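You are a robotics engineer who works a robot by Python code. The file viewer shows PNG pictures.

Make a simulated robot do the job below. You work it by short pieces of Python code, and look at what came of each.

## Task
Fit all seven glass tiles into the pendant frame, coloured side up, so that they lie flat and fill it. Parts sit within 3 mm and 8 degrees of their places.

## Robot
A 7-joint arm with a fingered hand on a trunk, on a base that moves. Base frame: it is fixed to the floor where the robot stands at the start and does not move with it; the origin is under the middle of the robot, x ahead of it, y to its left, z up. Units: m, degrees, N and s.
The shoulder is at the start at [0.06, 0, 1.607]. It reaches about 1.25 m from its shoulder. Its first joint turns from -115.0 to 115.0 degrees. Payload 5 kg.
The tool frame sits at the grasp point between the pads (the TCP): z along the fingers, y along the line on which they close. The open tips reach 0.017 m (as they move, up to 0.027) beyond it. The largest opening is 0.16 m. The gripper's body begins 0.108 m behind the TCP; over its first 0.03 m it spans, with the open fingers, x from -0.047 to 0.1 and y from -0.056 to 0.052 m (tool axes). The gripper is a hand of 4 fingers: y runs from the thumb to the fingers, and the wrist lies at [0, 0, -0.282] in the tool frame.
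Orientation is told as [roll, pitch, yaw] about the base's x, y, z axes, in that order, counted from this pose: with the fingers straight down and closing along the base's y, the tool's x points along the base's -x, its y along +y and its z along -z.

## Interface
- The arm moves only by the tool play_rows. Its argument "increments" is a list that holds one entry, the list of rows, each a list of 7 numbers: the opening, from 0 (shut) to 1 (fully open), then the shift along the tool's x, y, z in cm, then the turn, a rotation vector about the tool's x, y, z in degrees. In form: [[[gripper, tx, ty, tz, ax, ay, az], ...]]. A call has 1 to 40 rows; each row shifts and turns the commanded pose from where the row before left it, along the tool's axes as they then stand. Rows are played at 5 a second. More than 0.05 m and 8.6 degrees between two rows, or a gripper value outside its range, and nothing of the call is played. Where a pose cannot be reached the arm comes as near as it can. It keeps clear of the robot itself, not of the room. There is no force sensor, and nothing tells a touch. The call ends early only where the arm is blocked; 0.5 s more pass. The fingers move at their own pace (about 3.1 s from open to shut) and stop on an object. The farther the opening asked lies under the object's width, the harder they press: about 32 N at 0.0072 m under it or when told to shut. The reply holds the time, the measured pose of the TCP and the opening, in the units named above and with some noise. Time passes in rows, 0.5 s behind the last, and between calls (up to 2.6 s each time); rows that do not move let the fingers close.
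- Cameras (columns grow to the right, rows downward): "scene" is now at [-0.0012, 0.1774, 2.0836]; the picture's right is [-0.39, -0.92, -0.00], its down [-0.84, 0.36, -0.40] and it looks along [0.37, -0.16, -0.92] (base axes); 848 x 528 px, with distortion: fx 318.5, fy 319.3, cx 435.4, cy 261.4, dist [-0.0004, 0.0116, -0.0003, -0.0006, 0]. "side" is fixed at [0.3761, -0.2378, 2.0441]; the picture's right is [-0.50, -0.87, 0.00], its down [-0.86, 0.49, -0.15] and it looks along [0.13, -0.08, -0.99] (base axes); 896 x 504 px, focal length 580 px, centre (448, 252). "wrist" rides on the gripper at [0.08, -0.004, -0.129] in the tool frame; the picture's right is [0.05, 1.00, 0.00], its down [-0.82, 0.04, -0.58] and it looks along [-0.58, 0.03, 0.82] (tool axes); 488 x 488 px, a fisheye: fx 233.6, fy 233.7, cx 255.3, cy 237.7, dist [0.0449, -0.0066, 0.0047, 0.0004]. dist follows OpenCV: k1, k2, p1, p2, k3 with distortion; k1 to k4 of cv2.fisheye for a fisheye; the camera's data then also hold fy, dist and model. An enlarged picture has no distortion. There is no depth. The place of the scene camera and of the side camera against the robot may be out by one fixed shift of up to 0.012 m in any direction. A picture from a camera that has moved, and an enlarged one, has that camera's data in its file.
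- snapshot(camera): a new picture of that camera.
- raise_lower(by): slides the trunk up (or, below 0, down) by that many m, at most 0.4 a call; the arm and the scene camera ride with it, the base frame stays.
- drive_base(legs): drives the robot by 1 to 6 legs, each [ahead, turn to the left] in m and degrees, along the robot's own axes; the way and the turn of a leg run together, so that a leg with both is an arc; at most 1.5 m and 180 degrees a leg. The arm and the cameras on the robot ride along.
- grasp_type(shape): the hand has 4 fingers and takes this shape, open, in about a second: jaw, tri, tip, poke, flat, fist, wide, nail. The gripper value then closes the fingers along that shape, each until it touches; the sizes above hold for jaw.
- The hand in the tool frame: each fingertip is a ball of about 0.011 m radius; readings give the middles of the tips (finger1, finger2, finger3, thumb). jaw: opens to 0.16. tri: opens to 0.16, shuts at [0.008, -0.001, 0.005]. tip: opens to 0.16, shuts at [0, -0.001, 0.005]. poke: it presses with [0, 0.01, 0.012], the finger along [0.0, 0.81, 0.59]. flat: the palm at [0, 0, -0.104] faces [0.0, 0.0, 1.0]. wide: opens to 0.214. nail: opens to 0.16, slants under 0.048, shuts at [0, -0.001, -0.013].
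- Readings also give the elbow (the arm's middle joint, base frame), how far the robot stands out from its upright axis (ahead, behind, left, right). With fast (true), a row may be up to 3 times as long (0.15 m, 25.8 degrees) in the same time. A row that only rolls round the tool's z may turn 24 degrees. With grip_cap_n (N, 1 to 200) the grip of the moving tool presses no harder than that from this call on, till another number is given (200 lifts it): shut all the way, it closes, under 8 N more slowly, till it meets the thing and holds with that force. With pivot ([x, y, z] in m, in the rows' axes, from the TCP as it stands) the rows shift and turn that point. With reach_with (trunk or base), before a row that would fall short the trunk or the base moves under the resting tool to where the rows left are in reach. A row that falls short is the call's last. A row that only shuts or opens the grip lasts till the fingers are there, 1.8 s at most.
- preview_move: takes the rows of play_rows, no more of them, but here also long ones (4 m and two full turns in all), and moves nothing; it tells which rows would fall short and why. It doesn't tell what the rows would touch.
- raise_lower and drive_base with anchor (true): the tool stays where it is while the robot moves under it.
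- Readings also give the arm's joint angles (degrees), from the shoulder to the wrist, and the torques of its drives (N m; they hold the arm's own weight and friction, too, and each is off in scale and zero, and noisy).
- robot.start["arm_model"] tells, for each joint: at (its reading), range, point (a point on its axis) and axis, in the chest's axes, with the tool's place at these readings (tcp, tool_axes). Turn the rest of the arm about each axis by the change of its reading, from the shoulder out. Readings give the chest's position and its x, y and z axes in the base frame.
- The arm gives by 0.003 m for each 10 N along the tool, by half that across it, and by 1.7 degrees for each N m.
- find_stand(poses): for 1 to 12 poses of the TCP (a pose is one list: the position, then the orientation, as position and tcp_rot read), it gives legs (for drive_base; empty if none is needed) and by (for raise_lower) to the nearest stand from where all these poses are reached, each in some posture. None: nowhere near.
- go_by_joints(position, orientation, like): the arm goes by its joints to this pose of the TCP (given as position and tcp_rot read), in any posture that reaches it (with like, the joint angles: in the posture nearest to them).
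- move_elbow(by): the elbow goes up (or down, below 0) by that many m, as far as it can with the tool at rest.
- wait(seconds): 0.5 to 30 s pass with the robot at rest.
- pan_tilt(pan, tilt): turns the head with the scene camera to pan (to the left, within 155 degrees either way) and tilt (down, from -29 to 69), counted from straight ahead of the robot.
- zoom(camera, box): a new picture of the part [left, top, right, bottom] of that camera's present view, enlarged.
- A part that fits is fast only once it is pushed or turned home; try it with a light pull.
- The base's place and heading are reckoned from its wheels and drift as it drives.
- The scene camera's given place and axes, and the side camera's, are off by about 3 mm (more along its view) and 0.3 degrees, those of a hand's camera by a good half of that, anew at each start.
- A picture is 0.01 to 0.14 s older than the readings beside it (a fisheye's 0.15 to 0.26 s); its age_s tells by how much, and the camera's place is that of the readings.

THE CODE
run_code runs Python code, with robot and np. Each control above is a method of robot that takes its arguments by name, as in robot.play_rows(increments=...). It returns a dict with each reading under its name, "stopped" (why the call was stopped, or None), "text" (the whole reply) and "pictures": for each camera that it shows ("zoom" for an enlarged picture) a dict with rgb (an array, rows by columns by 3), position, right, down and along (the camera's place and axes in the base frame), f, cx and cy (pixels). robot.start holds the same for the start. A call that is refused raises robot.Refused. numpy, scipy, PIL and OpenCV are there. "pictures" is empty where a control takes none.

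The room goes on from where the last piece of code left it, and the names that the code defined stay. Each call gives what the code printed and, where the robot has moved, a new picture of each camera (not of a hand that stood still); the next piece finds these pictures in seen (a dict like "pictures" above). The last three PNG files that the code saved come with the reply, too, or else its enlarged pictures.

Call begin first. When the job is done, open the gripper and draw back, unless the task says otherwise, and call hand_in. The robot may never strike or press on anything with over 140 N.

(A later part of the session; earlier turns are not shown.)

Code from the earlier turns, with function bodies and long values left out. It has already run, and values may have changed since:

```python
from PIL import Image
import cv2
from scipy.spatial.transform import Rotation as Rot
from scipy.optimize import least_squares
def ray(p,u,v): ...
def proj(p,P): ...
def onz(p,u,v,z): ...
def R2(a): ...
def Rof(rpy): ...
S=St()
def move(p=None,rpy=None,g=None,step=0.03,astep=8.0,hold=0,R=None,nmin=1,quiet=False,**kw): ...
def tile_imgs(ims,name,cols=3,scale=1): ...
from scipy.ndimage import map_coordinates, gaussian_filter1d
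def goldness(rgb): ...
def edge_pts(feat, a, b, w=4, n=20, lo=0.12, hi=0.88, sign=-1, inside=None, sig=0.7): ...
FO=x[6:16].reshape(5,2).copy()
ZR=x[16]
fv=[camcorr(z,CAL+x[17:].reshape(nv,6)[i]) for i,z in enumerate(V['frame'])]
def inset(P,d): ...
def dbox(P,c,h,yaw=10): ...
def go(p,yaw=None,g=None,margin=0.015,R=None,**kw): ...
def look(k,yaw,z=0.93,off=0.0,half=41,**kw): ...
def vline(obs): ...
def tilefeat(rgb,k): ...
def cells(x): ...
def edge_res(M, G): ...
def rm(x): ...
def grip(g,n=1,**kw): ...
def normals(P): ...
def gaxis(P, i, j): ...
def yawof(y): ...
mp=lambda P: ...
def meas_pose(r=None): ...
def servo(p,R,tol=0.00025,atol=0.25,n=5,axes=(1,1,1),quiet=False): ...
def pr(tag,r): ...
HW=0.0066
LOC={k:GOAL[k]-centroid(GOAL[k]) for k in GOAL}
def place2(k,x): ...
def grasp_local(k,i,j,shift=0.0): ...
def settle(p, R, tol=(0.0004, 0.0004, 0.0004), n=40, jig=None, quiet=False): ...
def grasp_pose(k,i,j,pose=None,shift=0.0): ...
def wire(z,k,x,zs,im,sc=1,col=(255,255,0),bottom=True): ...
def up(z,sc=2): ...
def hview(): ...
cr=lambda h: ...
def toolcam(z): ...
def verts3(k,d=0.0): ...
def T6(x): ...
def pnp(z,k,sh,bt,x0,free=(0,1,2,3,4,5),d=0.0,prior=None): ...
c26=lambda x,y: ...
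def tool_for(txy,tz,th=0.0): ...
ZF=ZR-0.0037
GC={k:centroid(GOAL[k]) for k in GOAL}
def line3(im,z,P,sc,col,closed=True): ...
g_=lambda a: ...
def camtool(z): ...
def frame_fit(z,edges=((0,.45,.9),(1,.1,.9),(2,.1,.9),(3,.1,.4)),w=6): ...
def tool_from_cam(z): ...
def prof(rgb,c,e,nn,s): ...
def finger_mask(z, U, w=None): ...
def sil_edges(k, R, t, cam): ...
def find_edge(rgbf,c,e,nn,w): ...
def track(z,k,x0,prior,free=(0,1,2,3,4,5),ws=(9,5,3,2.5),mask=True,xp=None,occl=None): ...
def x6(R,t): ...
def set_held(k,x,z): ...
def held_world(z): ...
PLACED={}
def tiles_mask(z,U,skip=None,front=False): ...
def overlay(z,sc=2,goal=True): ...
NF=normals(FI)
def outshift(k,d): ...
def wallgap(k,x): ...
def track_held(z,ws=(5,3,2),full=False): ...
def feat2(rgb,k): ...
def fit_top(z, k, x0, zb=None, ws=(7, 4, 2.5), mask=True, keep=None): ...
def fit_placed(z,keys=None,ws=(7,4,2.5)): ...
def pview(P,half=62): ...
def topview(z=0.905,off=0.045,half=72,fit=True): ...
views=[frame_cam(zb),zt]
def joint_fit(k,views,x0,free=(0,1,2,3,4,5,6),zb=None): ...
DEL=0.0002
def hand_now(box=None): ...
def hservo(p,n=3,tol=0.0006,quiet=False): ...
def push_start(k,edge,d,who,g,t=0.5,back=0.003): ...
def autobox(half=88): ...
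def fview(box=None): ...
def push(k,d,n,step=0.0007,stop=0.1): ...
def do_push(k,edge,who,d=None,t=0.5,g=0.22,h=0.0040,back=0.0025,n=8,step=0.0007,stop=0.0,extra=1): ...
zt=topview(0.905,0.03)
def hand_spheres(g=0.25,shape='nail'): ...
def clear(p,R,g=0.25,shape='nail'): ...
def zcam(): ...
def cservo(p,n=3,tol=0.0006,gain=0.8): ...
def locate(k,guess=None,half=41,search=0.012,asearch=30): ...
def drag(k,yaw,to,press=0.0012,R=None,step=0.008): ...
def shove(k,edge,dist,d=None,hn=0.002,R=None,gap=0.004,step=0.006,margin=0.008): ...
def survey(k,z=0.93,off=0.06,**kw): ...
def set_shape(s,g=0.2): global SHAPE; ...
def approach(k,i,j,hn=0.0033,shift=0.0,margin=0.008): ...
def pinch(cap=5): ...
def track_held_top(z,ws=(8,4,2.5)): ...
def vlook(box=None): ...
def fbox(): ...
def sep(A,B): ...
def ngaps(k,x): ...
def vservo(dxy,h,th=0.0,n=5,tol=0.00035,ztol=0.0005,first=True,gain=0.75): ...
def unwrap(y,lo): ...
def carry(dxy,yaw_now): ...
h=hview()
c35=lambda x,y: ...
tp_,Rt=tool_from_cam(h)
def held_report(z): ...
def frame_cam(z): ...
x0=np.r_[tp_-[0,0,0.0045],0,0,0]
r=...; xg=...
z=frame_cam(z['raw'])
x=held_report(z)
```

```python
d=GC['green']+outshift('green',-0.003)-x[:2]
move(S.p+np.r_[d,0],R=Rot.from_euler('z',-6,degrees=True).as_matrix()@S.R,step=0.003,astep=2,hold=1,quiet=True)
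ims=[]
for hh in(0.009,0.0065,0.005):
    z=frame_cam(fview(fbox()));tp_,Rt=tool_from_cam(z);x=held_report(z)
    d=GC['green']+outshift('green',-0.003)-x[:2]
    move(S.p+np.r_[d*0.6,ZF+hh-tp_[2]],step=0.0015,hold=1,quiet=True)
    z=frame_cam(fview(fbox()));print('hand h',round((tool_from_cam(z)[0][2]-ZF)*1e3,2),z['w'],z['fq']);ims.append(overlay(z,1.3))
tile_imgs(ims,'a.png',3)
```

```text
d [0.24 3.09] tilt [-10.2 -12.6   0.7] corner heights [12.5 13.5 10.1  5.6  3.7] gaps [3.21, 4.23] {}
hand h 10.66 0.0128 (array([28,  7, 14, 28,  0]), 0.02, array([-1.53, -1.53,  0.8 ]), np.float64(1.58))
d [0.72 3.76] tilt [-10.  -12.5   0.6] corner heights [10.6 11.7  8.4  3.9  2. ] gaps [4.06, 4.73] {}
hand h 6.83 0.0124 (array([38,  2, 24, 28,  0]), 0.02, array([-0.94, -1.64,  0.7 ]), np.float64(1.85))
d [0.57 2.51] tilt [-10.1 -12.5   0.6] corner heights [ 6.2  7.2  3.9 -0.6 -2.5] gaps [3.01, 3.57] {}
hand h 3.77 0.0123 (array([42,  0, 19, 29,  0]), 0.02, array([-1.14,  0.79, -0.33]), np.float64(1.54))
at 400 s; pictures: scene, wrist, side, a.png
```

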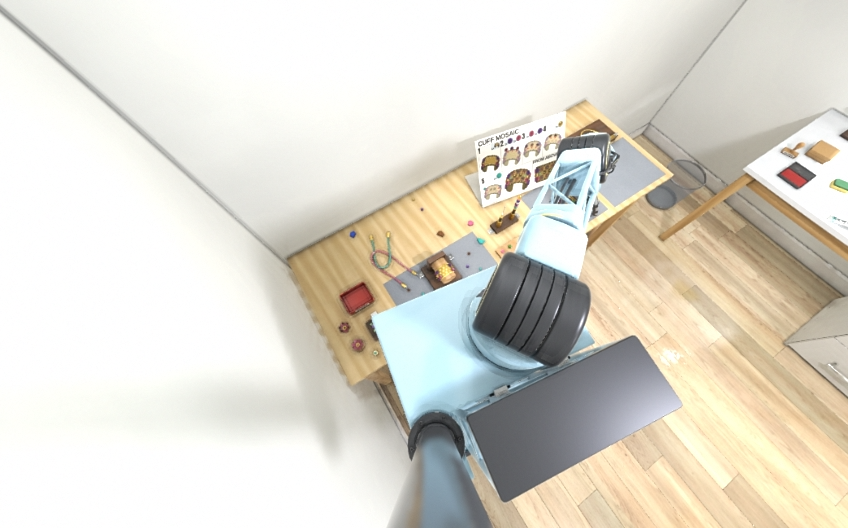

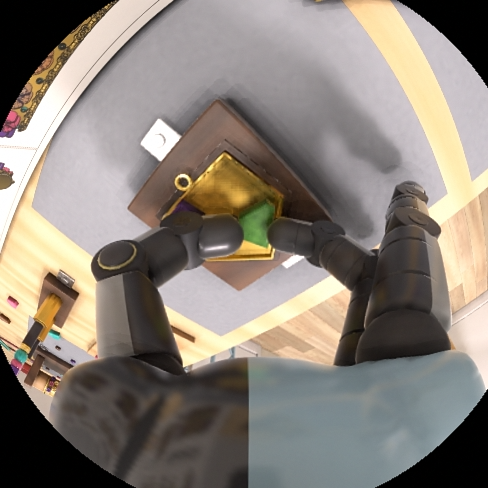

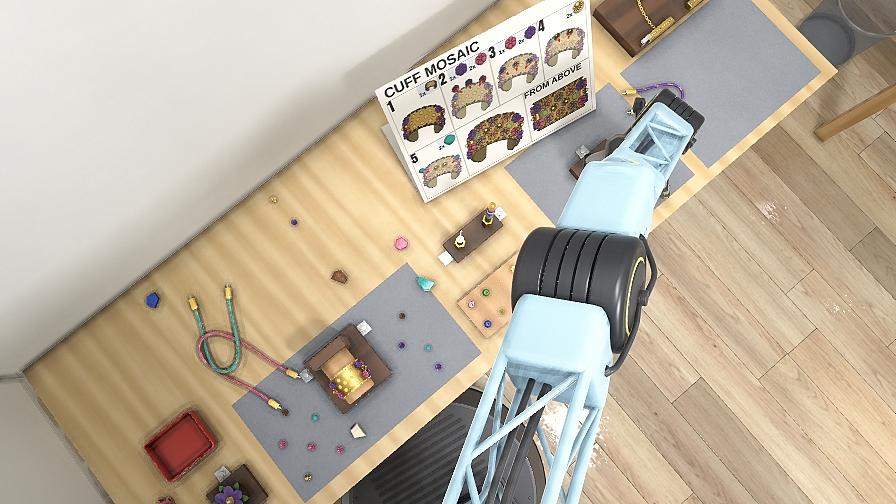

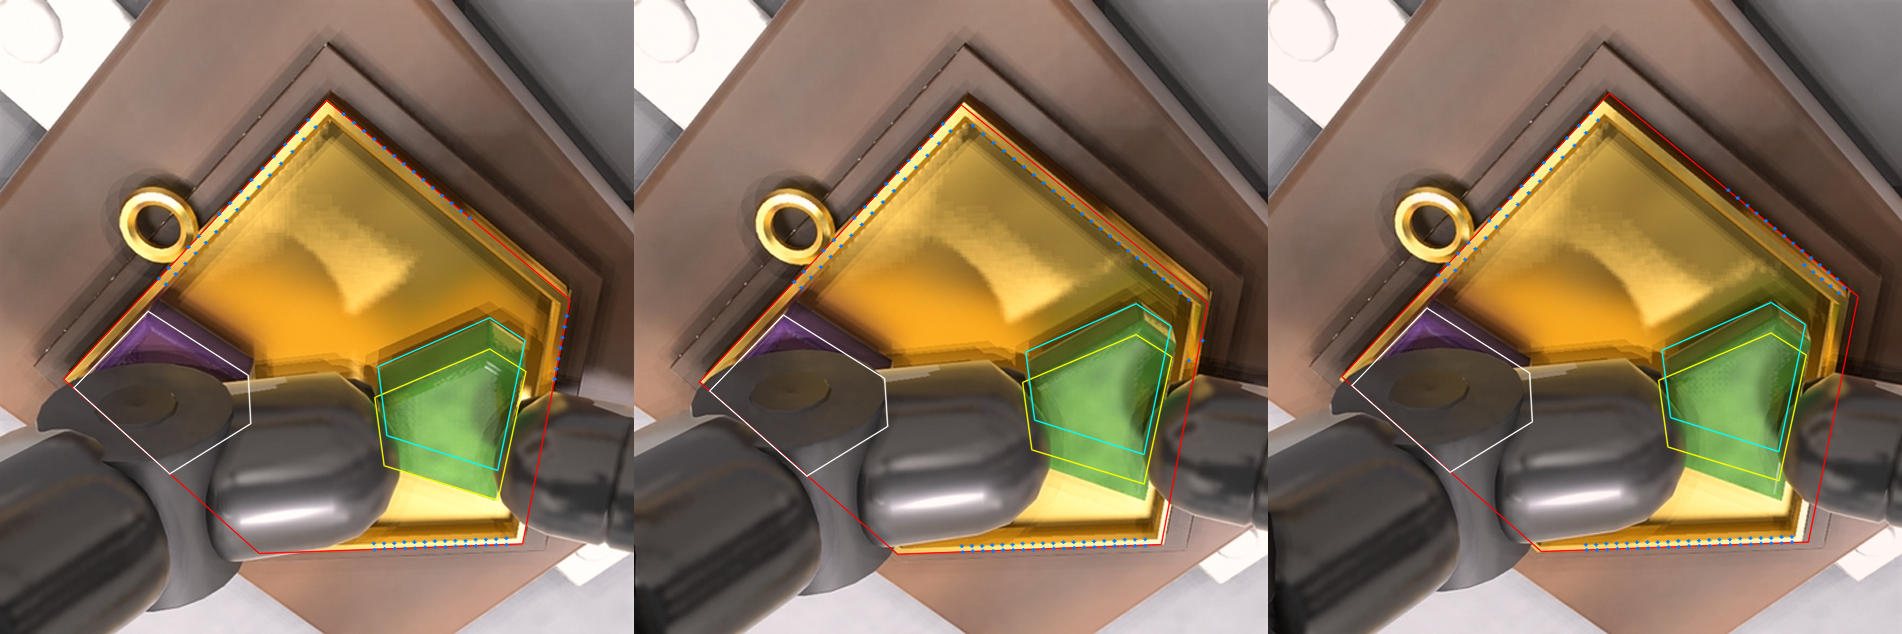

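```python
def release(w):
    k=S.held[0];R,t=held_world(S.z);x=x6(R,t);grip((w+0.003)/0.16,3);x[2:5]=[ZF,0,0];PLACED[k]=x;S.held=None
    move(S.p+[0,0,0.028],step=0.007,quiet=True)
def coarse(z,k,x0,zb,search=0.005,asearch=12):
    f=cv2.GaussianBlur(feat2(z['rgb'],k),(0,0),1.0)
    ring=lambda d:np.vstack([Q[i]+np.linspace(.1,.9,6)[:,None]*(Q[(i+1)%len(Q)]-Q[i]) for Q in[inset(LOC[k],d)] for i in range(len(Q))])
    Pi,Po=ring(0.0005),ring(-0.0008);best=(-1e9,);G=np.stack(np.meshgrid(*[np.arange(-search,search+1e-9,0.0004)]*2),-1).reshape(-1,2)+x0[:2]
    for a in np.radians(np.arange(-asearch,asearch+1,2))+x0[5]:
        def sm_(Q):
            W=(Q@R2(a).T)[None]+G[:,None];uv=proj(z,np.c_[W.reshape(-1,2),np.full(W.shape[0]*W.shape[1],zb+HW)]);return map_coordinates(f,uv[:,::-1].T,order=1,mode='nearest').reshape(W.shape[:2]).mean(1)
        sc=sm_(Pi)-sm_(Po);i=np.argmax(sc)
        if sc[i]>best[0]:best=(sc[i],G[i],a)
    return np.r_[best[1],zb,0,0,best[2]]
def fit_placed(z,keys=None,ws=(4,2.5),crs=True):
    for k in (keys or list(PLACED)):
        x,obs,e=fit_top(z,k,coarse(z,k,PLACED[k],ZF) if crs and keys is None else PLACED[k],ws=ws);PLACED[k]=x;z['obs']=np.vstack([z['obs'],obs]) if 'obs' in z else obs
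        print(k,'d',((x[:2]-GC[k])*1e3).round(2),'th',round(np.degrees(x[5]),1),'gaps',wallgap(k,x),ngaps(k,x),e)
S.z=z;release(0.0207)
zt=topview(0.905,0.03);Image.fromarray(overlay(zt,2)).save('a.png')
```

```text
g 0.14812499999999998 w 0.0242 [[0.0304, 0.115, -0.0075], [-0.0007, 0.0234, -0.0109], [-0.0301, 0.1134, -0.0063], [0.0001, -0.0252, -0.0138]] t 401.5
(array([48, 30, 47, 48, 22]), 0.02, array([-0.08, -0.67,  0.23]), np.float64(2.15))
purple d [0.92 1.04] th -0.2 gaps [-0.24, -0.15] {} [0.17, 0.01, 0.08, 0.01, 0.38]
green d [-1.75  4.78] th 0.6 gaps [3.24, 5.96] {} [-0.13, 0.08, 0.03, 0.09, 0.18]
at 405 s; pictures: scene, wrist, side, a.png
```

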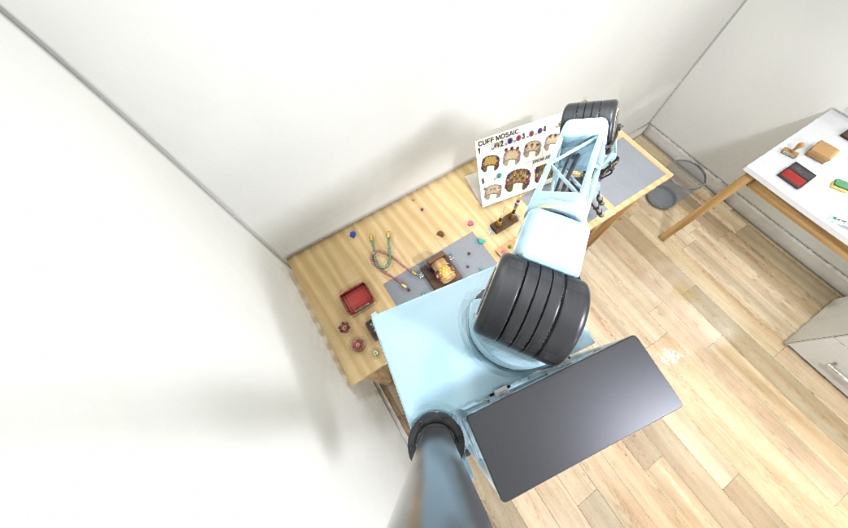

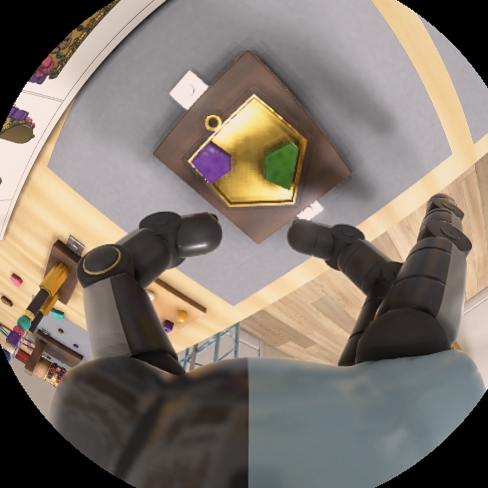

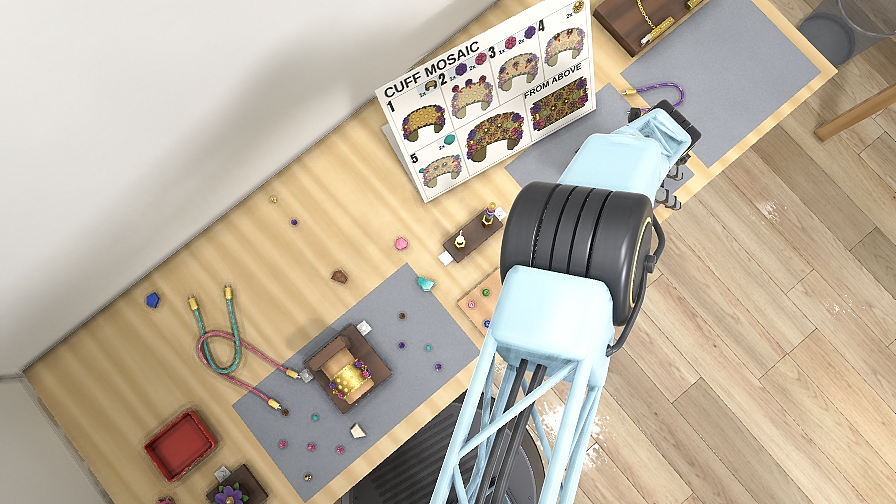

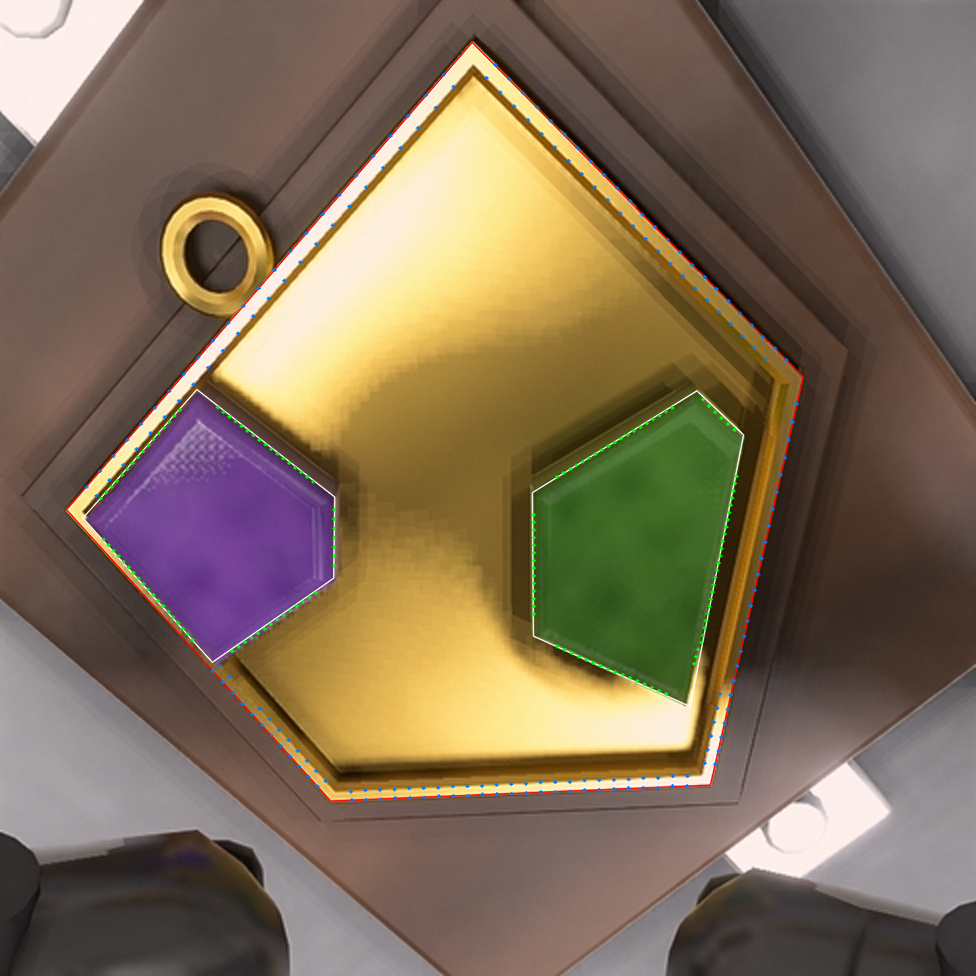

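```python
RV=[frame_cam(v['raw']) for v in views[1:5]+[zt]]+fv
def ring_edges(z,c,rads,w=0.0005):
    f=np.log(np.maximum(goldness(z['rgb']),0)+25)*100;out=[]
    for a in np.radians(np.arange(0,360,12)):
        u=np.array([np.cos(a),np.sin(a),0])
        for n,(r,sg) in enumerate(zip(rads,(1,-1))):
            if n==1 and u[:2]@NF[3]<-0.55: continue
            ds=r+np.arange(-w,w+1e-9,0.00003);uv=proj(z,c+ds[:,None]*u)
            if uv.min()<3 or uv.max()>484: continue
            g=np.gradient(gaussian_filter1d(map_coordinates(f,uv[:,::-1].T,order=1),3,mode='nearest'))*sg;i=np.argmax(g)
            if 0<i<len(ds)-1 and g[i]>1.5: out.append(np.r_[n,uv[i]])
    return np.array(out).reshape(-1,3)
c0=onz(zt,217/2,256/2,ZR-0.001);y=np.r_[c0,0.0025,0.0044]
for w in(0.0009,0.0005):
    ob=[(z,ring_edges(z,y[:3],y[3:],w)) for z in RV]
    def res(y): return np.concatenate([[np.linalg.norm(onz(z,q[1],q[2],y[2])[:2]-y[:2])-y[3+int(q[0])] for q in o] for z,o in ob])*1e4
    s=least_squares(res,y,x_scale=1e-3,loss='soft_l1');y=s.x;print(y,s.fun.std()*.1,len(s.fun))
RC,RR=y[:3],y[3:]
import inspect
def frame_cam(z):
    a=z['rgb'].astype(float);f=np.log(np.maximum(a[...,1]+0.2*a[...,0]-0.6*a[...,2],0)+25)*100;x=np.zeros(6);PM=np.c_[inset(FO,0.00066),np.full(5,ZR)]
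    def cam(y):
        o={k:v for k,v in z.items() if k not in('obs','fobs')};Q=Rot.from_rotvec(y[3:]).as_matrix();o['position']=z['position']+y[:3]
        for a in('right','down','along'):o[a]=Q@z[a]
        return o
    ts=np.linspace(.05,.95,24);I0=np.repeat(np.arange(5),24);NN=np.c_[normals(FO)[I0],np.zeros(120)]
    M=np.vstack([PM[i]+ts[:,None]*(PM[(i+1)%5]-PM[i]) for i in range(5)])
    def samp(c,Q): return map_coordinates(f,proj(c,Q.reshape(-1,3))[:,::-1].T,order=1,mode='nearest').reshape(Q.shape[:-1])
    def ridge(c,Q,N):
        o=samp(c,Q+N*0.00105);i=samp(c,Q-N*0.00098);m=(samp(c,Q+N*0.0003)+samp(c,Q-N*0.0003))/2;o2=samp(c,Q+N*0.0032)
        return np.tanh((m-o)/40)+np.tanh((m-i)/20)+0.7*np.tanh((m-o2)/40)
    vis=lambda Q:~finger_mask(z,proj(z,Q))&(proj(z,Q).min(1)>6)&(proj(z,Q).max(1)<481)
    ok=vis(M)
    G=np.stack(np.meshgrid(*[np.arange(-3.6,3.61,0.2)*1e-3]*2),-1).reshape(-1,2);G=np.c_[G,np.zeros(len(G))]
    sc=ridge(z,M[ok][None]-G[:,None],NN[ok][None]).mean(1)
    an=np.radians(np.arange(0,360,12));U=np.c_[np.cos(an),np.sin(an),0*an];U=U[vis(RC+U*RR[1])]
    if len(U)>8:
        q=lambda r:samp(z,(RC+U*r)[None]-G[:,None])
        sc=sc+(np.tanh((q(RR[0]+.0004)-q(RR[0]-.0004))/40)+np.tanh((q(RR[1]-.0004)-q(RR[1]+.0004))/40)).sum(1)/30
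    x[:3]=G[np.argmax(sc)]
    for ww in(0.0006,0.0005,0.0004):
        zc=cam(x);uv=proj(zc,M);ok=~finger_mask(z,uv)&~tiles_mask(zc,proj(zc,M-NN*0.0006))&(uv.min(1)>6)&(uv.max(1)<481)
        ds=np.arange(-0.002,0.002001,0.00004);T=np.c_[-NN[:,1],NN[:,0],NN[:,2]]
        pr=np.mean([samp(zc,M[:,None]+T[:,None]*t+ds[None,:,None]*NN[:,None]) for t in(-.0005,0,.0005)],0);pr=np.exp(pr/100)
        g=np.gradient(gaussian_filter1d(pr,2.5,axis=1),axis=1);obs=[]
        for j in np.where(ok)[0]:
            for sg,c0 in((-1,0.00066),(1,-0.00066)):
                idx=np.where(np.abs(ds-c0)<=ww)[0];i=np.argmax(g[j,idx]*sg)
                if 0<i<len(idx)-1 and g[j,idx[i]]*sg>0.8: obs.append(np.r_[I0[j],c0,proj(zc,M[j]+NN[j]*ds[idx[i]])[0]])
        obs=np.array(obs);I=obs[:,0].astype(int);N=normals(FO);Dd=np.array([ray(z,*q) for q in obs[:,2:]])
        ro=ring_edges(zc,RC,RR,ww)
        if len(ro): ro=ro[~finger_mask(z,ro[:,1:])&~tiles_mask(zc,ro[:,1:])]
        Dr=np.array([ray(z,*q) for q in ro[:,1:]]).reshape(-1,3)
        def res(y):
            Q=Rot.from_rotvec(y[3:]).as_matrix().T;d=Dd@Q;c=z['position']+y[:3];p=c+d*((ZR-c[2])/d[:,2])[:,None];d=Dr@Q;pr_=c+d*((RC[2]-c[2])/d[:,2])[:,None]
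            r=np.r_[((p[:,:2]-PM[I,:2])*N[I]).sum(1)-obs[:,1],np.linalg.norm(pr_[:,:2]-RC[:2],axis=1)-RR[ro[:,0].astype(int)]]*1e3;s=0.08
            return np.r_[np.sign(r)*s*np.sqrt(np.log1p((r/s)**2))/0.15,y[:3]/np.array([.002,.002,.0004]),y[3:]/0.001]
        s=least_squares(res,x,x_scale=1e-3);x=s.x
    o=cam(x);o['fobs']=np.vstack([obs[:,1:],ro]);o['raw']=z;o['fq']=(np.r_[np.bincount(I,minlength=5),len(ro)],round(float(np.median(np.abs(s.fun[:len(I)]))*.15),2),(x[:3]*1e3).round(2),round(float(sc.max()),2));return o
z2=frame_cam(z['raw']);z3=frame_cam(views[5]['raw']);print(z2['fq'],z3['fq']);tile_imgs([overlay(z2,1.6),overlay(z3,1.6)],'a.png',2)
```

```text
[ 0.5431 -0.6832  0.8762  0.0032  0.0052] 0.21863619470662188 428
[ 0.5431 -0.6832  0.8764  0.0033  0.0054] 0.11895302390509253 550
(array([40,  9, 15, 29,  0, 46]), 0.02, array([-0.61, -0.91,  0.88]), 2.94) (array([26, 17, 36, 16, 16, 44]), 0.02, array([-0.91,  0.36,  0.44]), 2.7)
at 405 s; pictures: a.png
```

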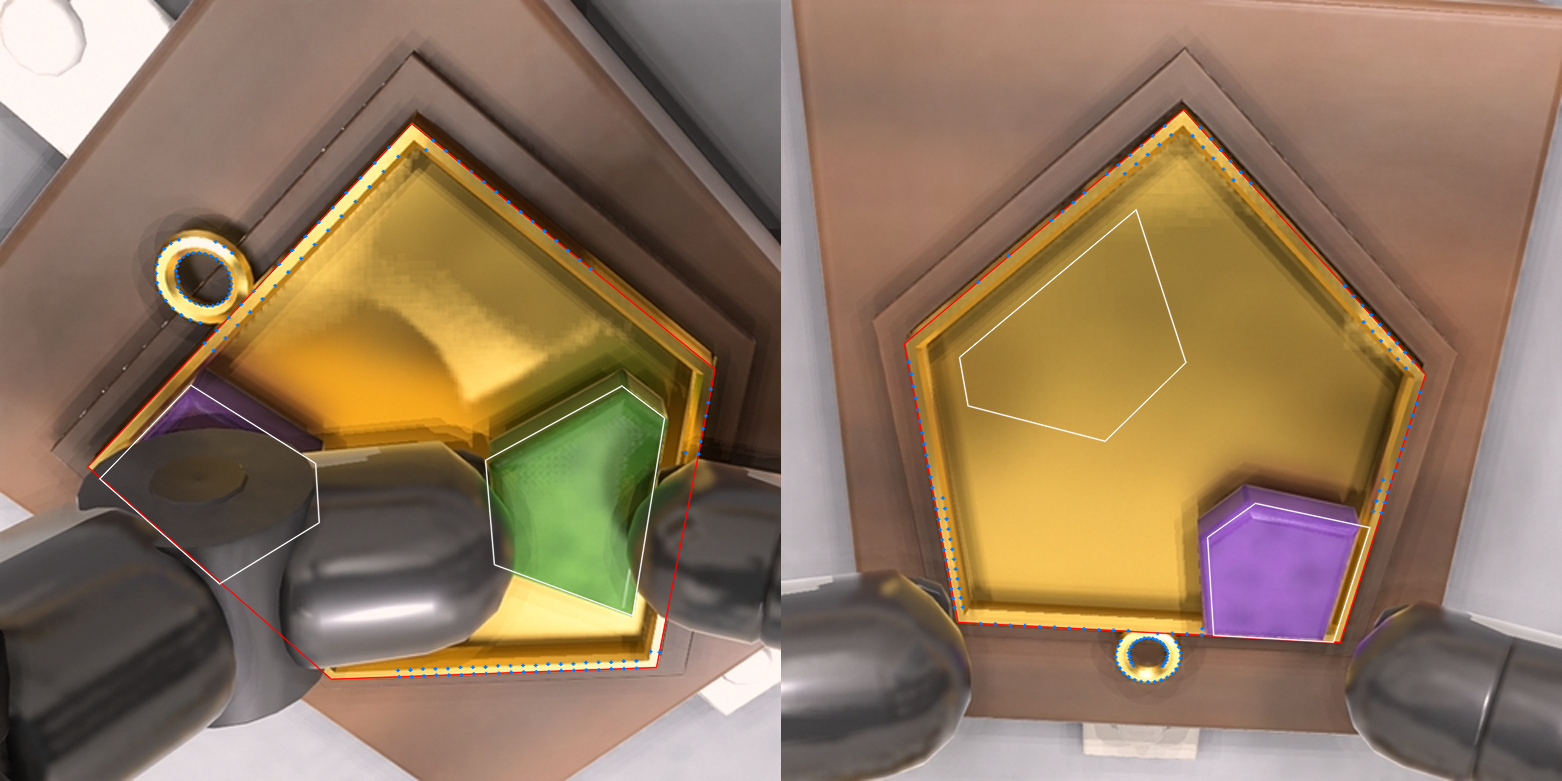

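```python
def strack(z,k,x0,prior,free=(0,1,5),ws=(7,4,2.5),xp=None):
    # silhouette fit by the tile's colour
    x=np.array(x0,float);free=list(free);f=feat2(z['rgb'],k);xp=np.array(x0 if xp is None else xp,float)
    for w in ws:
        R,t=T6(x);obs=[];cen=proj(z,t+R@[0,0,HW/2])[0]
        for a,b in sil_edges(k,R,t,z['position']):
            ua,ub=proj(z,np.array([a,b])@R.T+t);L=np.linalg.norm(ub-ua)
            if L<12: continue
            Q=edge_pts(f,ua,ub,w=w,n=int(L/4),lo=4/L,hi=1-4/L,inside=cen);Q=Q[(Q[:,2]>1.5)&(Q[:,:2].min(1)>4)&(Q[:,:2].max(1)<483)]
            if len(Q):Q=Q[~finger_mask(z,Q[:,:2])]
            obs+=[np.r_[a,b,q[:2]] for q in Q]
        obs=np.array(obs)
        def fr(y):
            xx=x.copy();xx[free]=y;R,t=T6(xx);A=proj(z,obs[:,:3]@R.T+t);B=proj(z,obs[:,3:6]@R.T+t);E=B-A;E/=np.linalg.norm(E,axis=1)[:,None]
            r=(obs[:,6]-A[:,0])*E[:,1]-(obs[:,7]-A[:,1])*E[:,0];s=max(0.8,w/3)
            return np.r_[np.sign(r)*s*np.sqrt(np.log1p((r/s)**2))/1.5,((xx-xp)/prior)[free]]
        s=least_squares(fr,x[free],x_scale=np.array([1e-3]*3+[.02]*3)[free]);x[free]=s.x
    return x,obs,round(float(np.median(np.abs(s.fun[:len(obs)]))*1.5),2)
def track_held_top(z,ws=(8,4,2.5)):
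    k=S.held[0];R,t=held_world(z);x0=x6(R,t);tp_,Rt=tool_from_cam(z);x0[3:5]=0;x0[2]=max(tp_[2]-S.hz,ZF)
    x,obs,e=strack(z,k,x0,np.array([.002,.002,1,1,1,.06]),ws=ws);set_held(k,x,z);z['obs']=obs;return x,(e,len(obs))
def hservo(p,n=3,tol=0.0006,quiet=False):
    for i in range(n+1):
        tp_,Rt,z=hand_now();e=np.array(p)-tp_
        if not quiet: print('  hand err',(-e*1e3).round(2),z['fq'])
        if np.abs(e).max()<tol or i==n: break
        assert np.linalg.norm(e)<0.03
        move(S.p+np.sign(e)*np.maximum(np.abs(e)*0.7,np.abs(e)-0.0008),step=0.004,hold=1,quiet=True)
    return z
def hand_now(box=None):
    z=frame_cam(fview(box or fbox()));tp_,Rt=tool_from_cam(z);S.z=z;return tp_,Rt,z
def regrip(k,i,j,hn=0.0045,cap=4,extra=0.003):
    c,yaw,w=grasp_pose(k,i,j,PLACED[k][[0,1,5]]);print('regrip yaw',round(yaw,1))
    go(np.r_[c,ZF+0.025],yaw,g=(w+extra)/0.16,hold=2,margin=0.008,quiet=True)
    hservo(np.r_[c,ZF+0.012],n=1,quiet=True);z=hservo(np.r_[c,ZF+hn],n=3,tol=0.0007)
    x=PLACED.pop(k);set_held(k,x,z);S.hz=tool_from_cam(z)[0][2]-ZF;S.w=w
    grip((w-0.004)/0.16,2,grip_cap_n=cap);grip((w-0.009)/0.16,2);grip((w-0.012)/0.16,2);vlook()
regrip('green',2,4)
Image.fromarray(overlay(S.z,2)).save('a.png')
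```

```text
regrip yaw 144.5
  hand err [0.58 0.35 7.35] (array([34, 19, 17, 28,  0, 46]), 0.02, array([-0.53, -0.75,  0.46]), 3.31)
  hand err [-0.05  0.35  0.57] (array([48, 17, 15, 30,  0, 46]), 0.02, array([ 0.08,  0.24, -0.24]), 3.44)
g 0.10452710869830145 w 0.0169 [[0.0299, 0.1241, -0.0139], [-0.0002, 0.0196, -0.0124], [-0.0299, 0.1215, -0.0116], [-0.0001, -0.0219, -0.014]] t 411.3
g 0.07327710869830145 w 0.0142 [[0.0302, 0.1111, -0.0042], [-0.0001, 0.0164, -0.0115], [-0.0303, 0.113, -0.0055], [-0.0006, -0.0197, -0.013]] t 412.5
g 0.05452710869830145 w 0.0142 [[0.031, 0.1075, -0.0011], [-0.0001, 0.0164, -0.0115], [-0.0297, 0.1149, -0.0055], [-0.0006, -0.0197, -0.013]] t 413.1
tile d [-2.18  4.26] h 0.61 th 0.9 gaps [2.5, 5.58] {} | hand [-0.2  1.1  5.1] w 0.0142 (0.8, 60) [40  0 25 30  0 46] 0.02
at 414 s; pictures: scene, wrist, side, a.png
```

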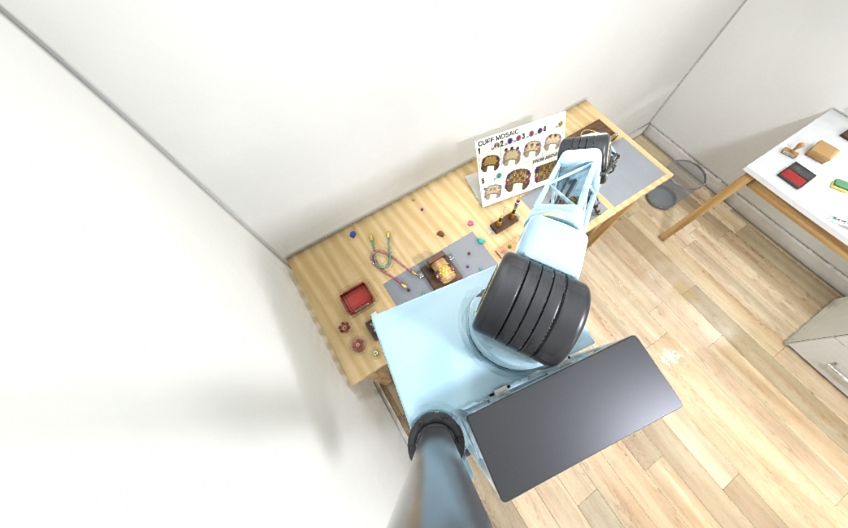

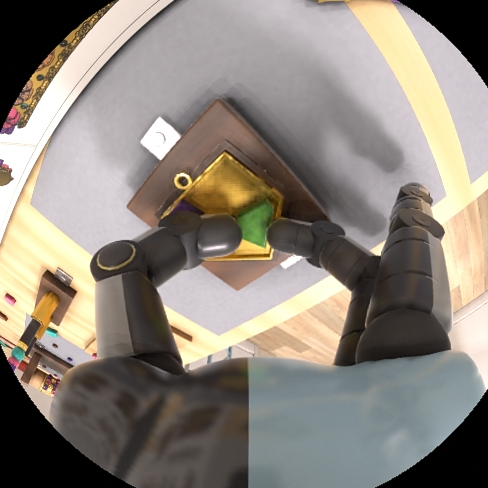

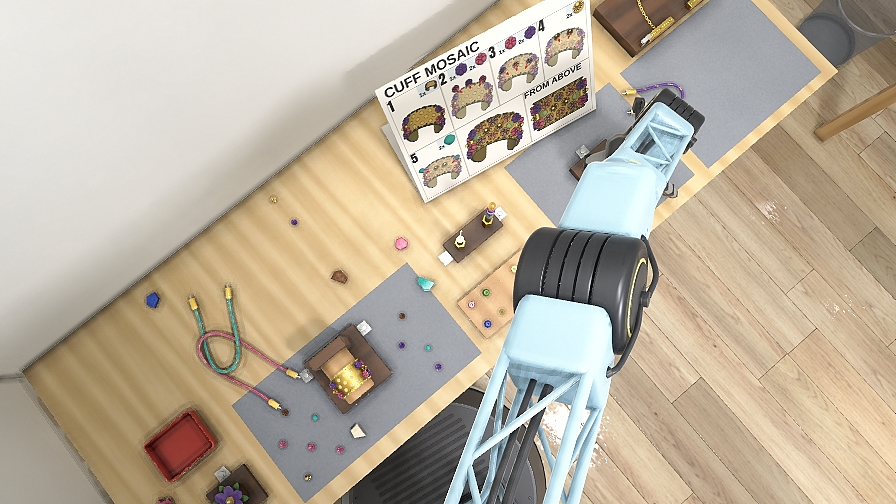

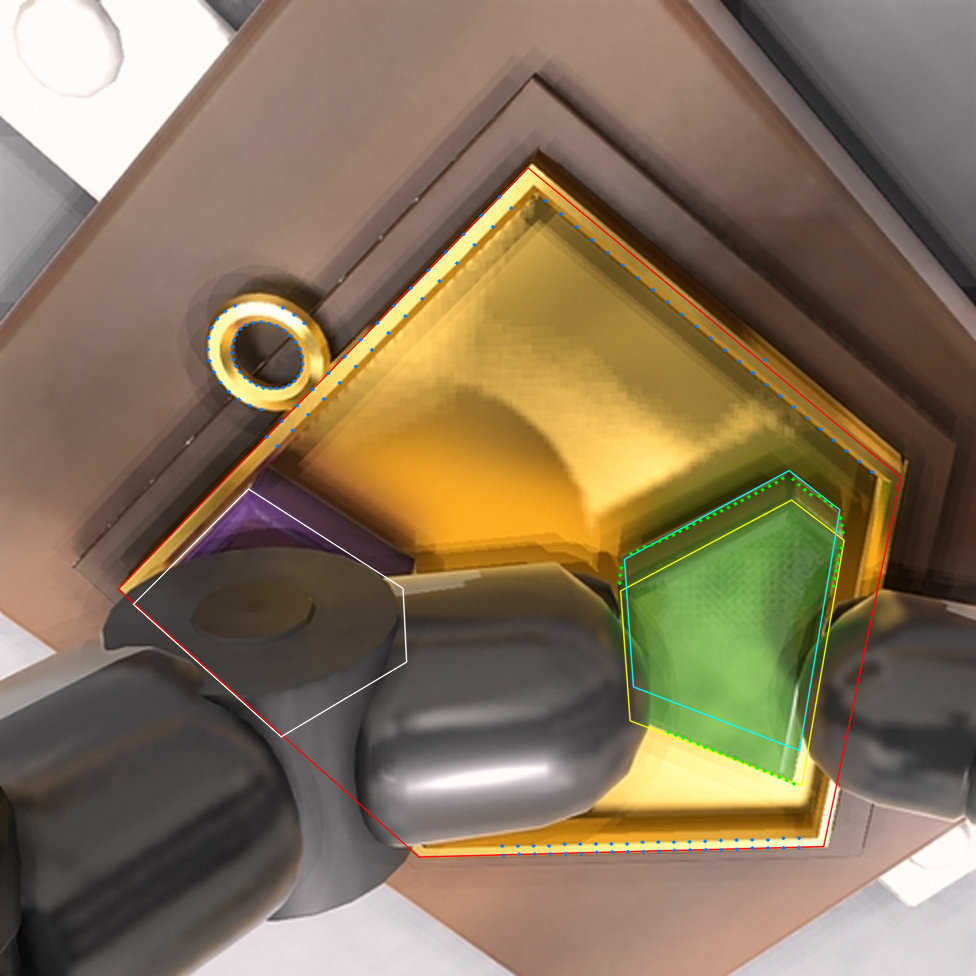

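```python
vservo(outshift('green',0.0011),0.0005,n=4,tol=0.00035,ztol=0.0006,first=False,gain=0.7)
za=S.z;im1=overlay(za,1.8);release(0.0207)
zt=topview(0.905,0.03);tile_imgs([im1,overlay(zt,1.8)],'a.png',2)
```

```text
tile d [-0.91  0.41] h 0.57 th -0.6 gaps [0.46, 1.45] {} | hand [0.3 0.7 5.1] w 0.0141 (0.61, 62) [48 12 26 26  0 44] 0.03
tile d [ 0.08 -0.81] h 0.64 th -1.5 gaps [-0.05, -0.09] {} | hand [0.5 1.  5.1] w 0.0141 (0.33, 62) [48 14 20 27  0 45] 0.03
tile d [-0.7  -0.73] h 0.19 th -0.6 gaps [-0.27, 0.31] {} | hand [0.4 1.  5.1] w 0.0141 (0.46, 59) [48 12 24 28  0 45] 0.02
tile d [-0.43 -0.51] h 0.23 th -0.3 gaps [0.14, 0.48] {} | hand [-0.8  0.3  5.1] w 0.0141 (0.49, 56) [48 14 27 27  0 45] 0.02
g 0.14812499999999998 w 0.0234 [[0.03, 0.1205, -0.0115], [-0.0004, 0.0219, -0.0116], [-0.0293, 0.1239, -0.0141], [-0.0002, -0.0258, -0.014]] t 420.2
(array([48, 12, 44, 48, 24, 51]), 0.02, array([-0.98, -1.73,  0.58]), 3.8)
purple d [0.95 0.97] th -0.3 gaps [-0.27, -0.09] {} [0.22, -0.0, 0.09, 0.02, 0.37]
green d [ 0.28 -0.94] th 0.4 gaps [0.22, -0.1] {} [-0.07, 0.08, -0.03, 0.08, 0.05]
at 424 s; pictures: scene, wrist, side, a.png
```

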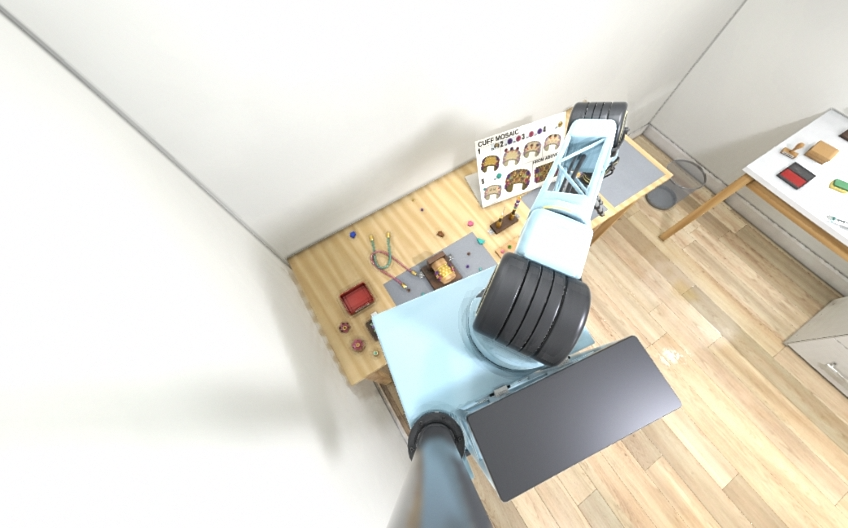

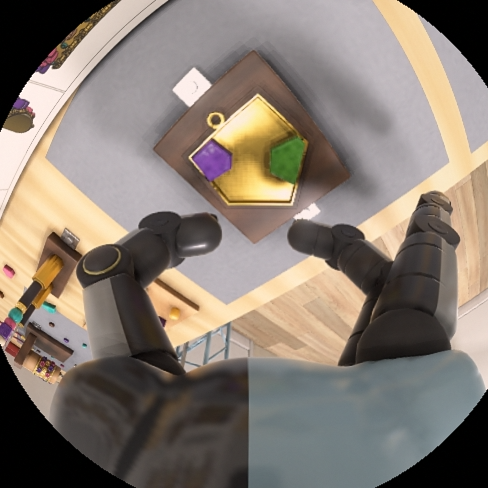

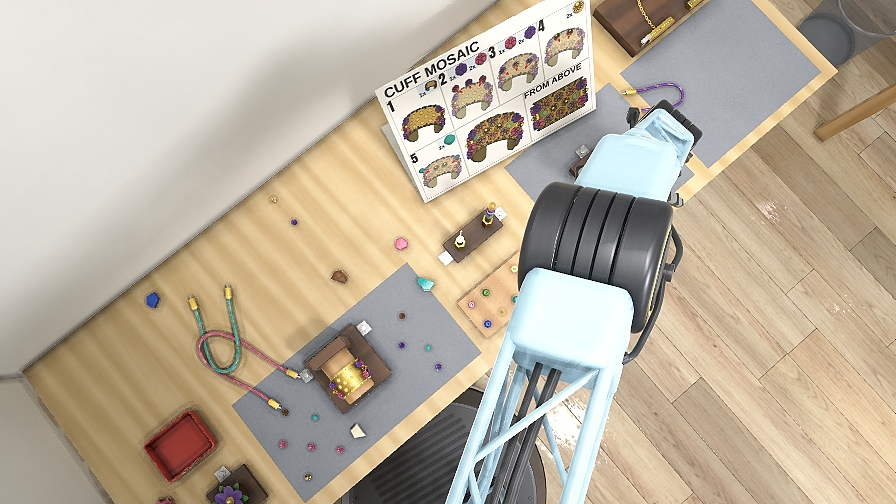

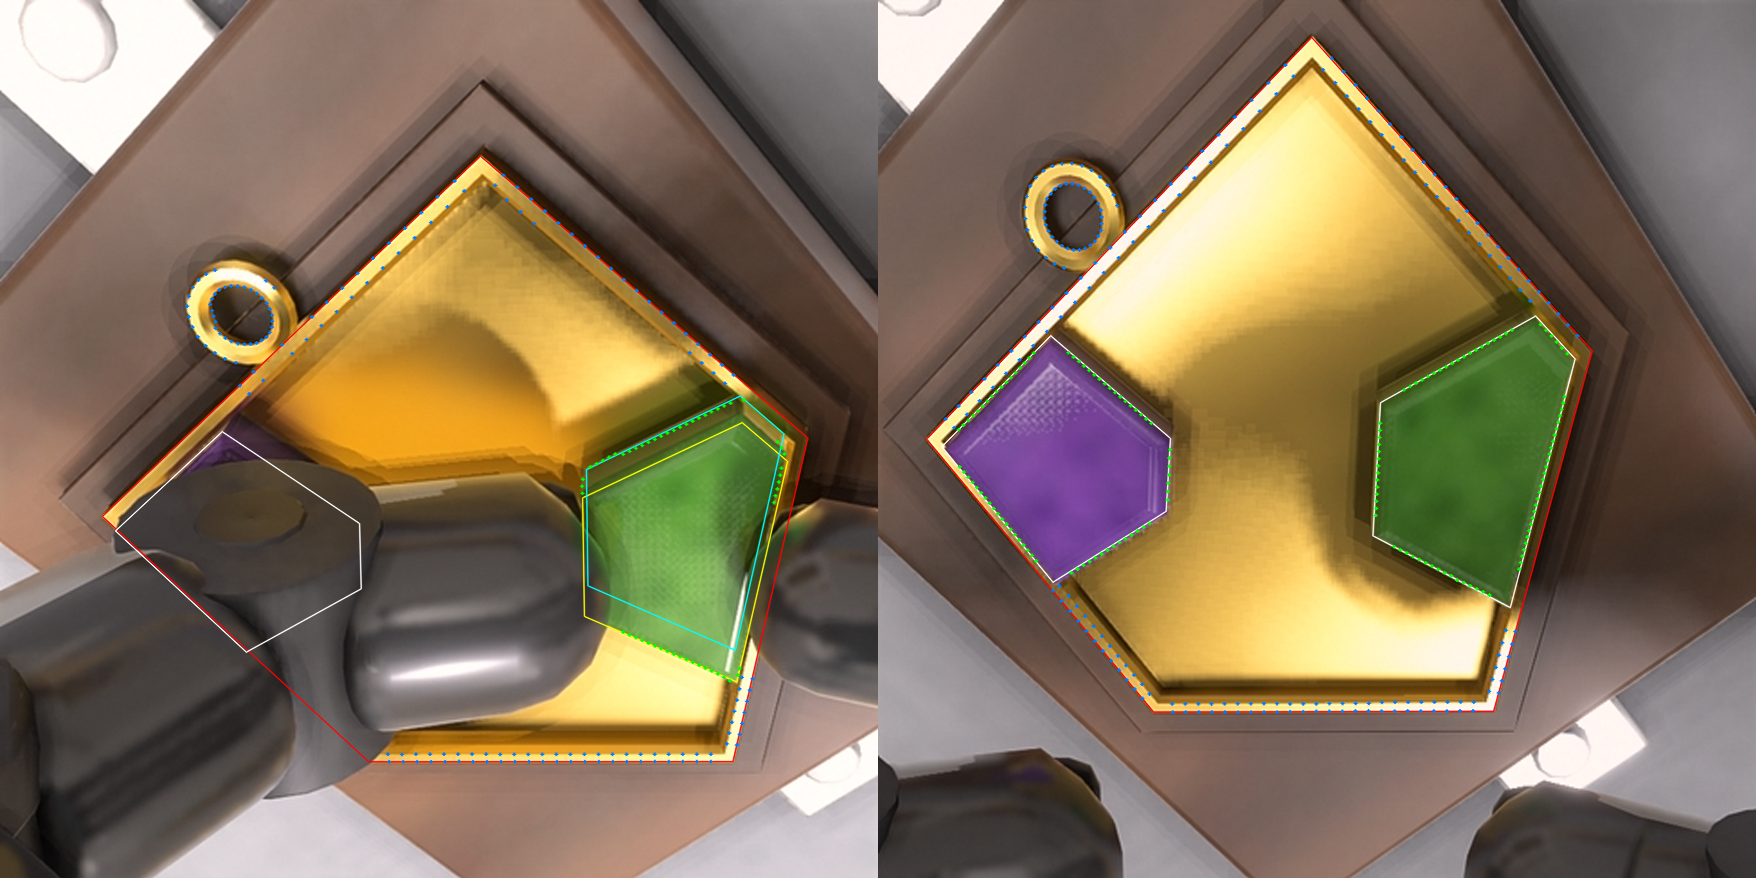

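```python
def back(yaw_from,yaw_to,end):
    go([0.47,-0.68,1.0],step=0.03,quiet=True,margin=0.008)
    for w,f in zip([[0.45,-0.66,1.10],[0.42,-0.50,1.12],[0.48,-0.20,1.12]],(0.3,0.65,1.0)): go(w,yaw_from+(yaw_to-yaw_from)*f,step=0.04,quiet=True)
    go(end,step=0.04,quiet=True)
def spare_xy(c,yaw):
    R=Rof([0,0,yaw]);return [(np.r_[c,0]+R@np.array([sx,yy,0]))[:2].round(3).tolist() for sx in(-.03,.03) for yy in(.125,.1)]
c,yaw,w=grasp_pose('brown',0,3);print(c,yaw,w,spare_xy(c,yaw),clear(np.r_[c,0.853],Rof([0,0,yaw]),0.25))
back(-217,yaw,np.r_[c,1.0])
Image.fromarray(approach('brown',0,3)).save('a.png')
```

```text
[ 0.5973 -0.1057] -57.60535572318768 0.029228632559178635 [[0.719, -0.064], [0.698, -0.077], [0.687, -0.013], [0.666, -0.027]] {'post': np.float64(0.15910242349937911), 'cuff': np.float64(0.05117975870822429), 'card': np.float64(0.1932876872951334), 'wall': np.float64(0.12128472559972313), 'beads': np.float64(0.1580289985203271)}
grasp brown [ 0.5973 -0.1057] -57.6 29.2
  err [-2.   -0.95 11.37] -0.1 [-0.26, -0.09, -0.04, -0.12, -0.05]
  err [ 0.92 -0.76  1.19] -0.3 [0.03, -0.15, 0.0, -0.04, -0.05]
  err [ 0.76 -0.25 -1.14] -0.6 [-0.08, -0.22, -0.04, -0.06, -0.08]
  err [0.65 1.08 0.76] -0.1 [-0.29, -0.06, -0.01, -0.1, -0.02]
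at 440 s; pictures: scene, wrist, side, a.png
```

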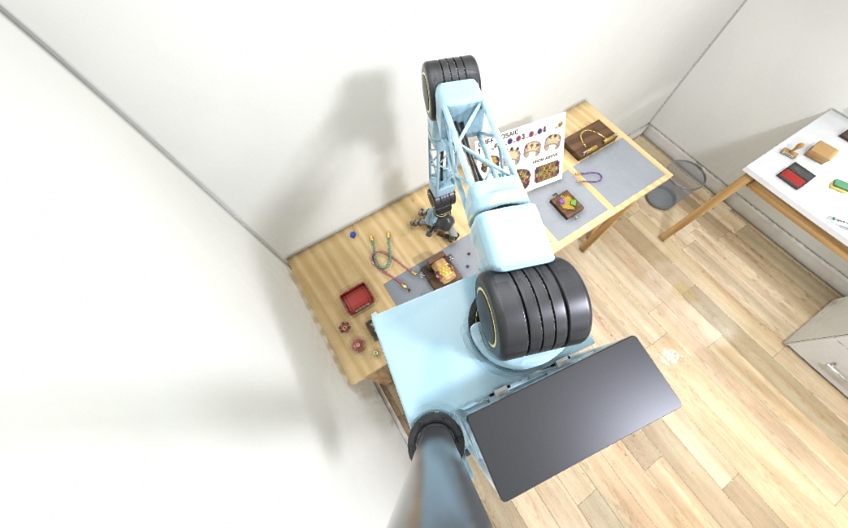

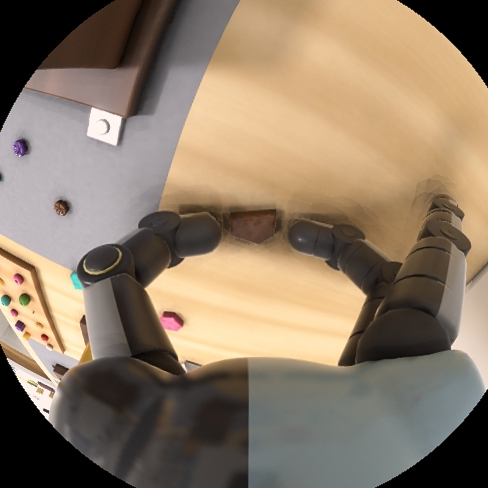

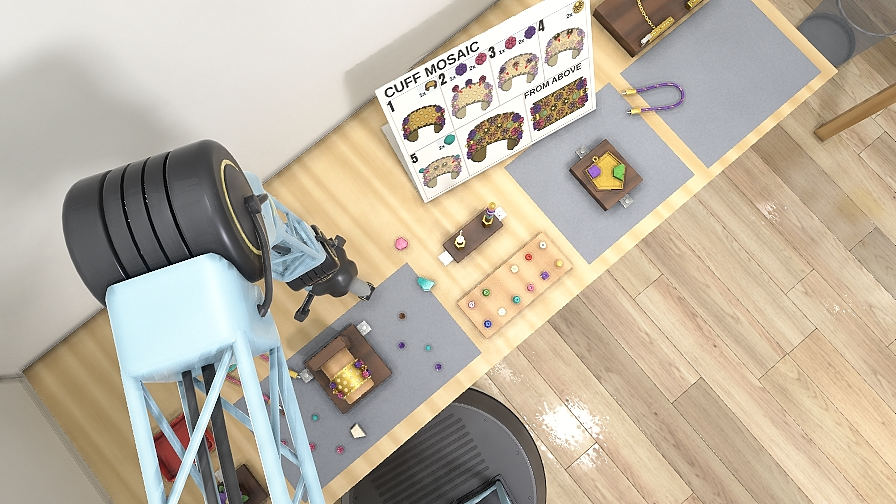

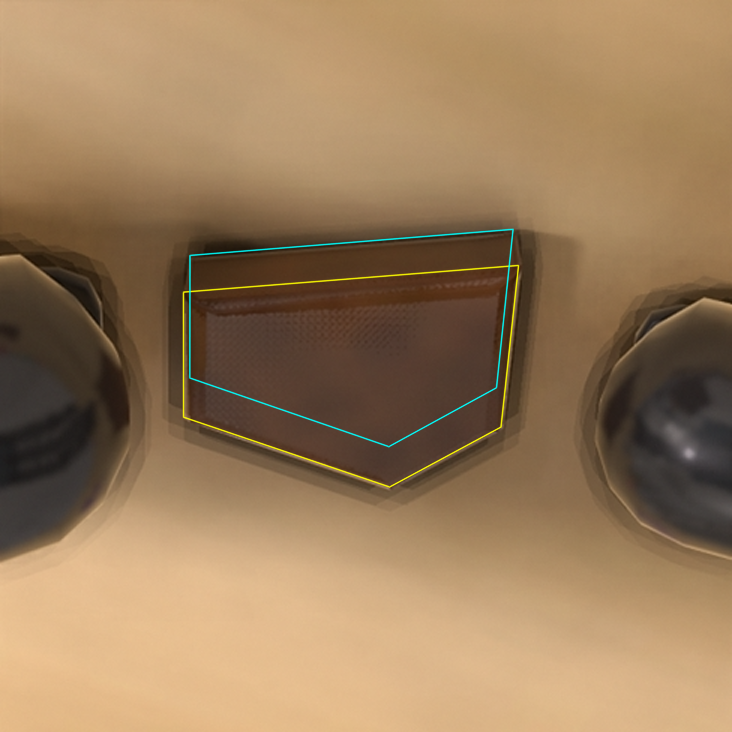

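```python
pinch()
```

```text
g 0.18892895349486646 w 0.0306 [[0.0308, 0.125, -0.0151], [0.0, 0.0253, -0.0124], [-0.0293, 0.1244, -0.0143], [-0.0005, -0.0274, -0.0145]] t 441.4
g 0.15767895349486646 w 0.0259 [[0.0298, 0.121, -0.0118], [0.0001, 0.0221, -0.012], [-0.0293, 0.1244, -0.0143], [0.0002, -0.0252, -0.0146]] t 442.5
g 0.1264289534948665 w 0.023 [[0.0293, 0.112, -0.0042], [0.0001, 0.0221, -0.012], [-0.0302, 0.1142, -0.0062], [0.0003, -0.0242, -0.0138]] t 443.6
g 0.10142895349486646 w 0.0219 [[0.0301, 0.111, -0.0046], [-0.0005, 0.0212, -0.0118], [-0.0294, 0.1096, -0.0018], [0.0003, -0.0242, -0.0138]] t 444.5
held [-0.87  0.44  4.71] [  0.8   0.3 -18.2] q 0.02 107 w 0.0219 hz0 4.06
held [-1.66  0.55  5.9 ] [  2.6   0.1 -17.5] q 0.23 105 w 0.0219 hz0 4.06
held [-1.68  0.55  5.93] [  2.6   0.1 -17.5] q 0.23 105 w 0.0219 hz0 4.06
at 451 s; pictures: scene, wrist, side, a.png
```

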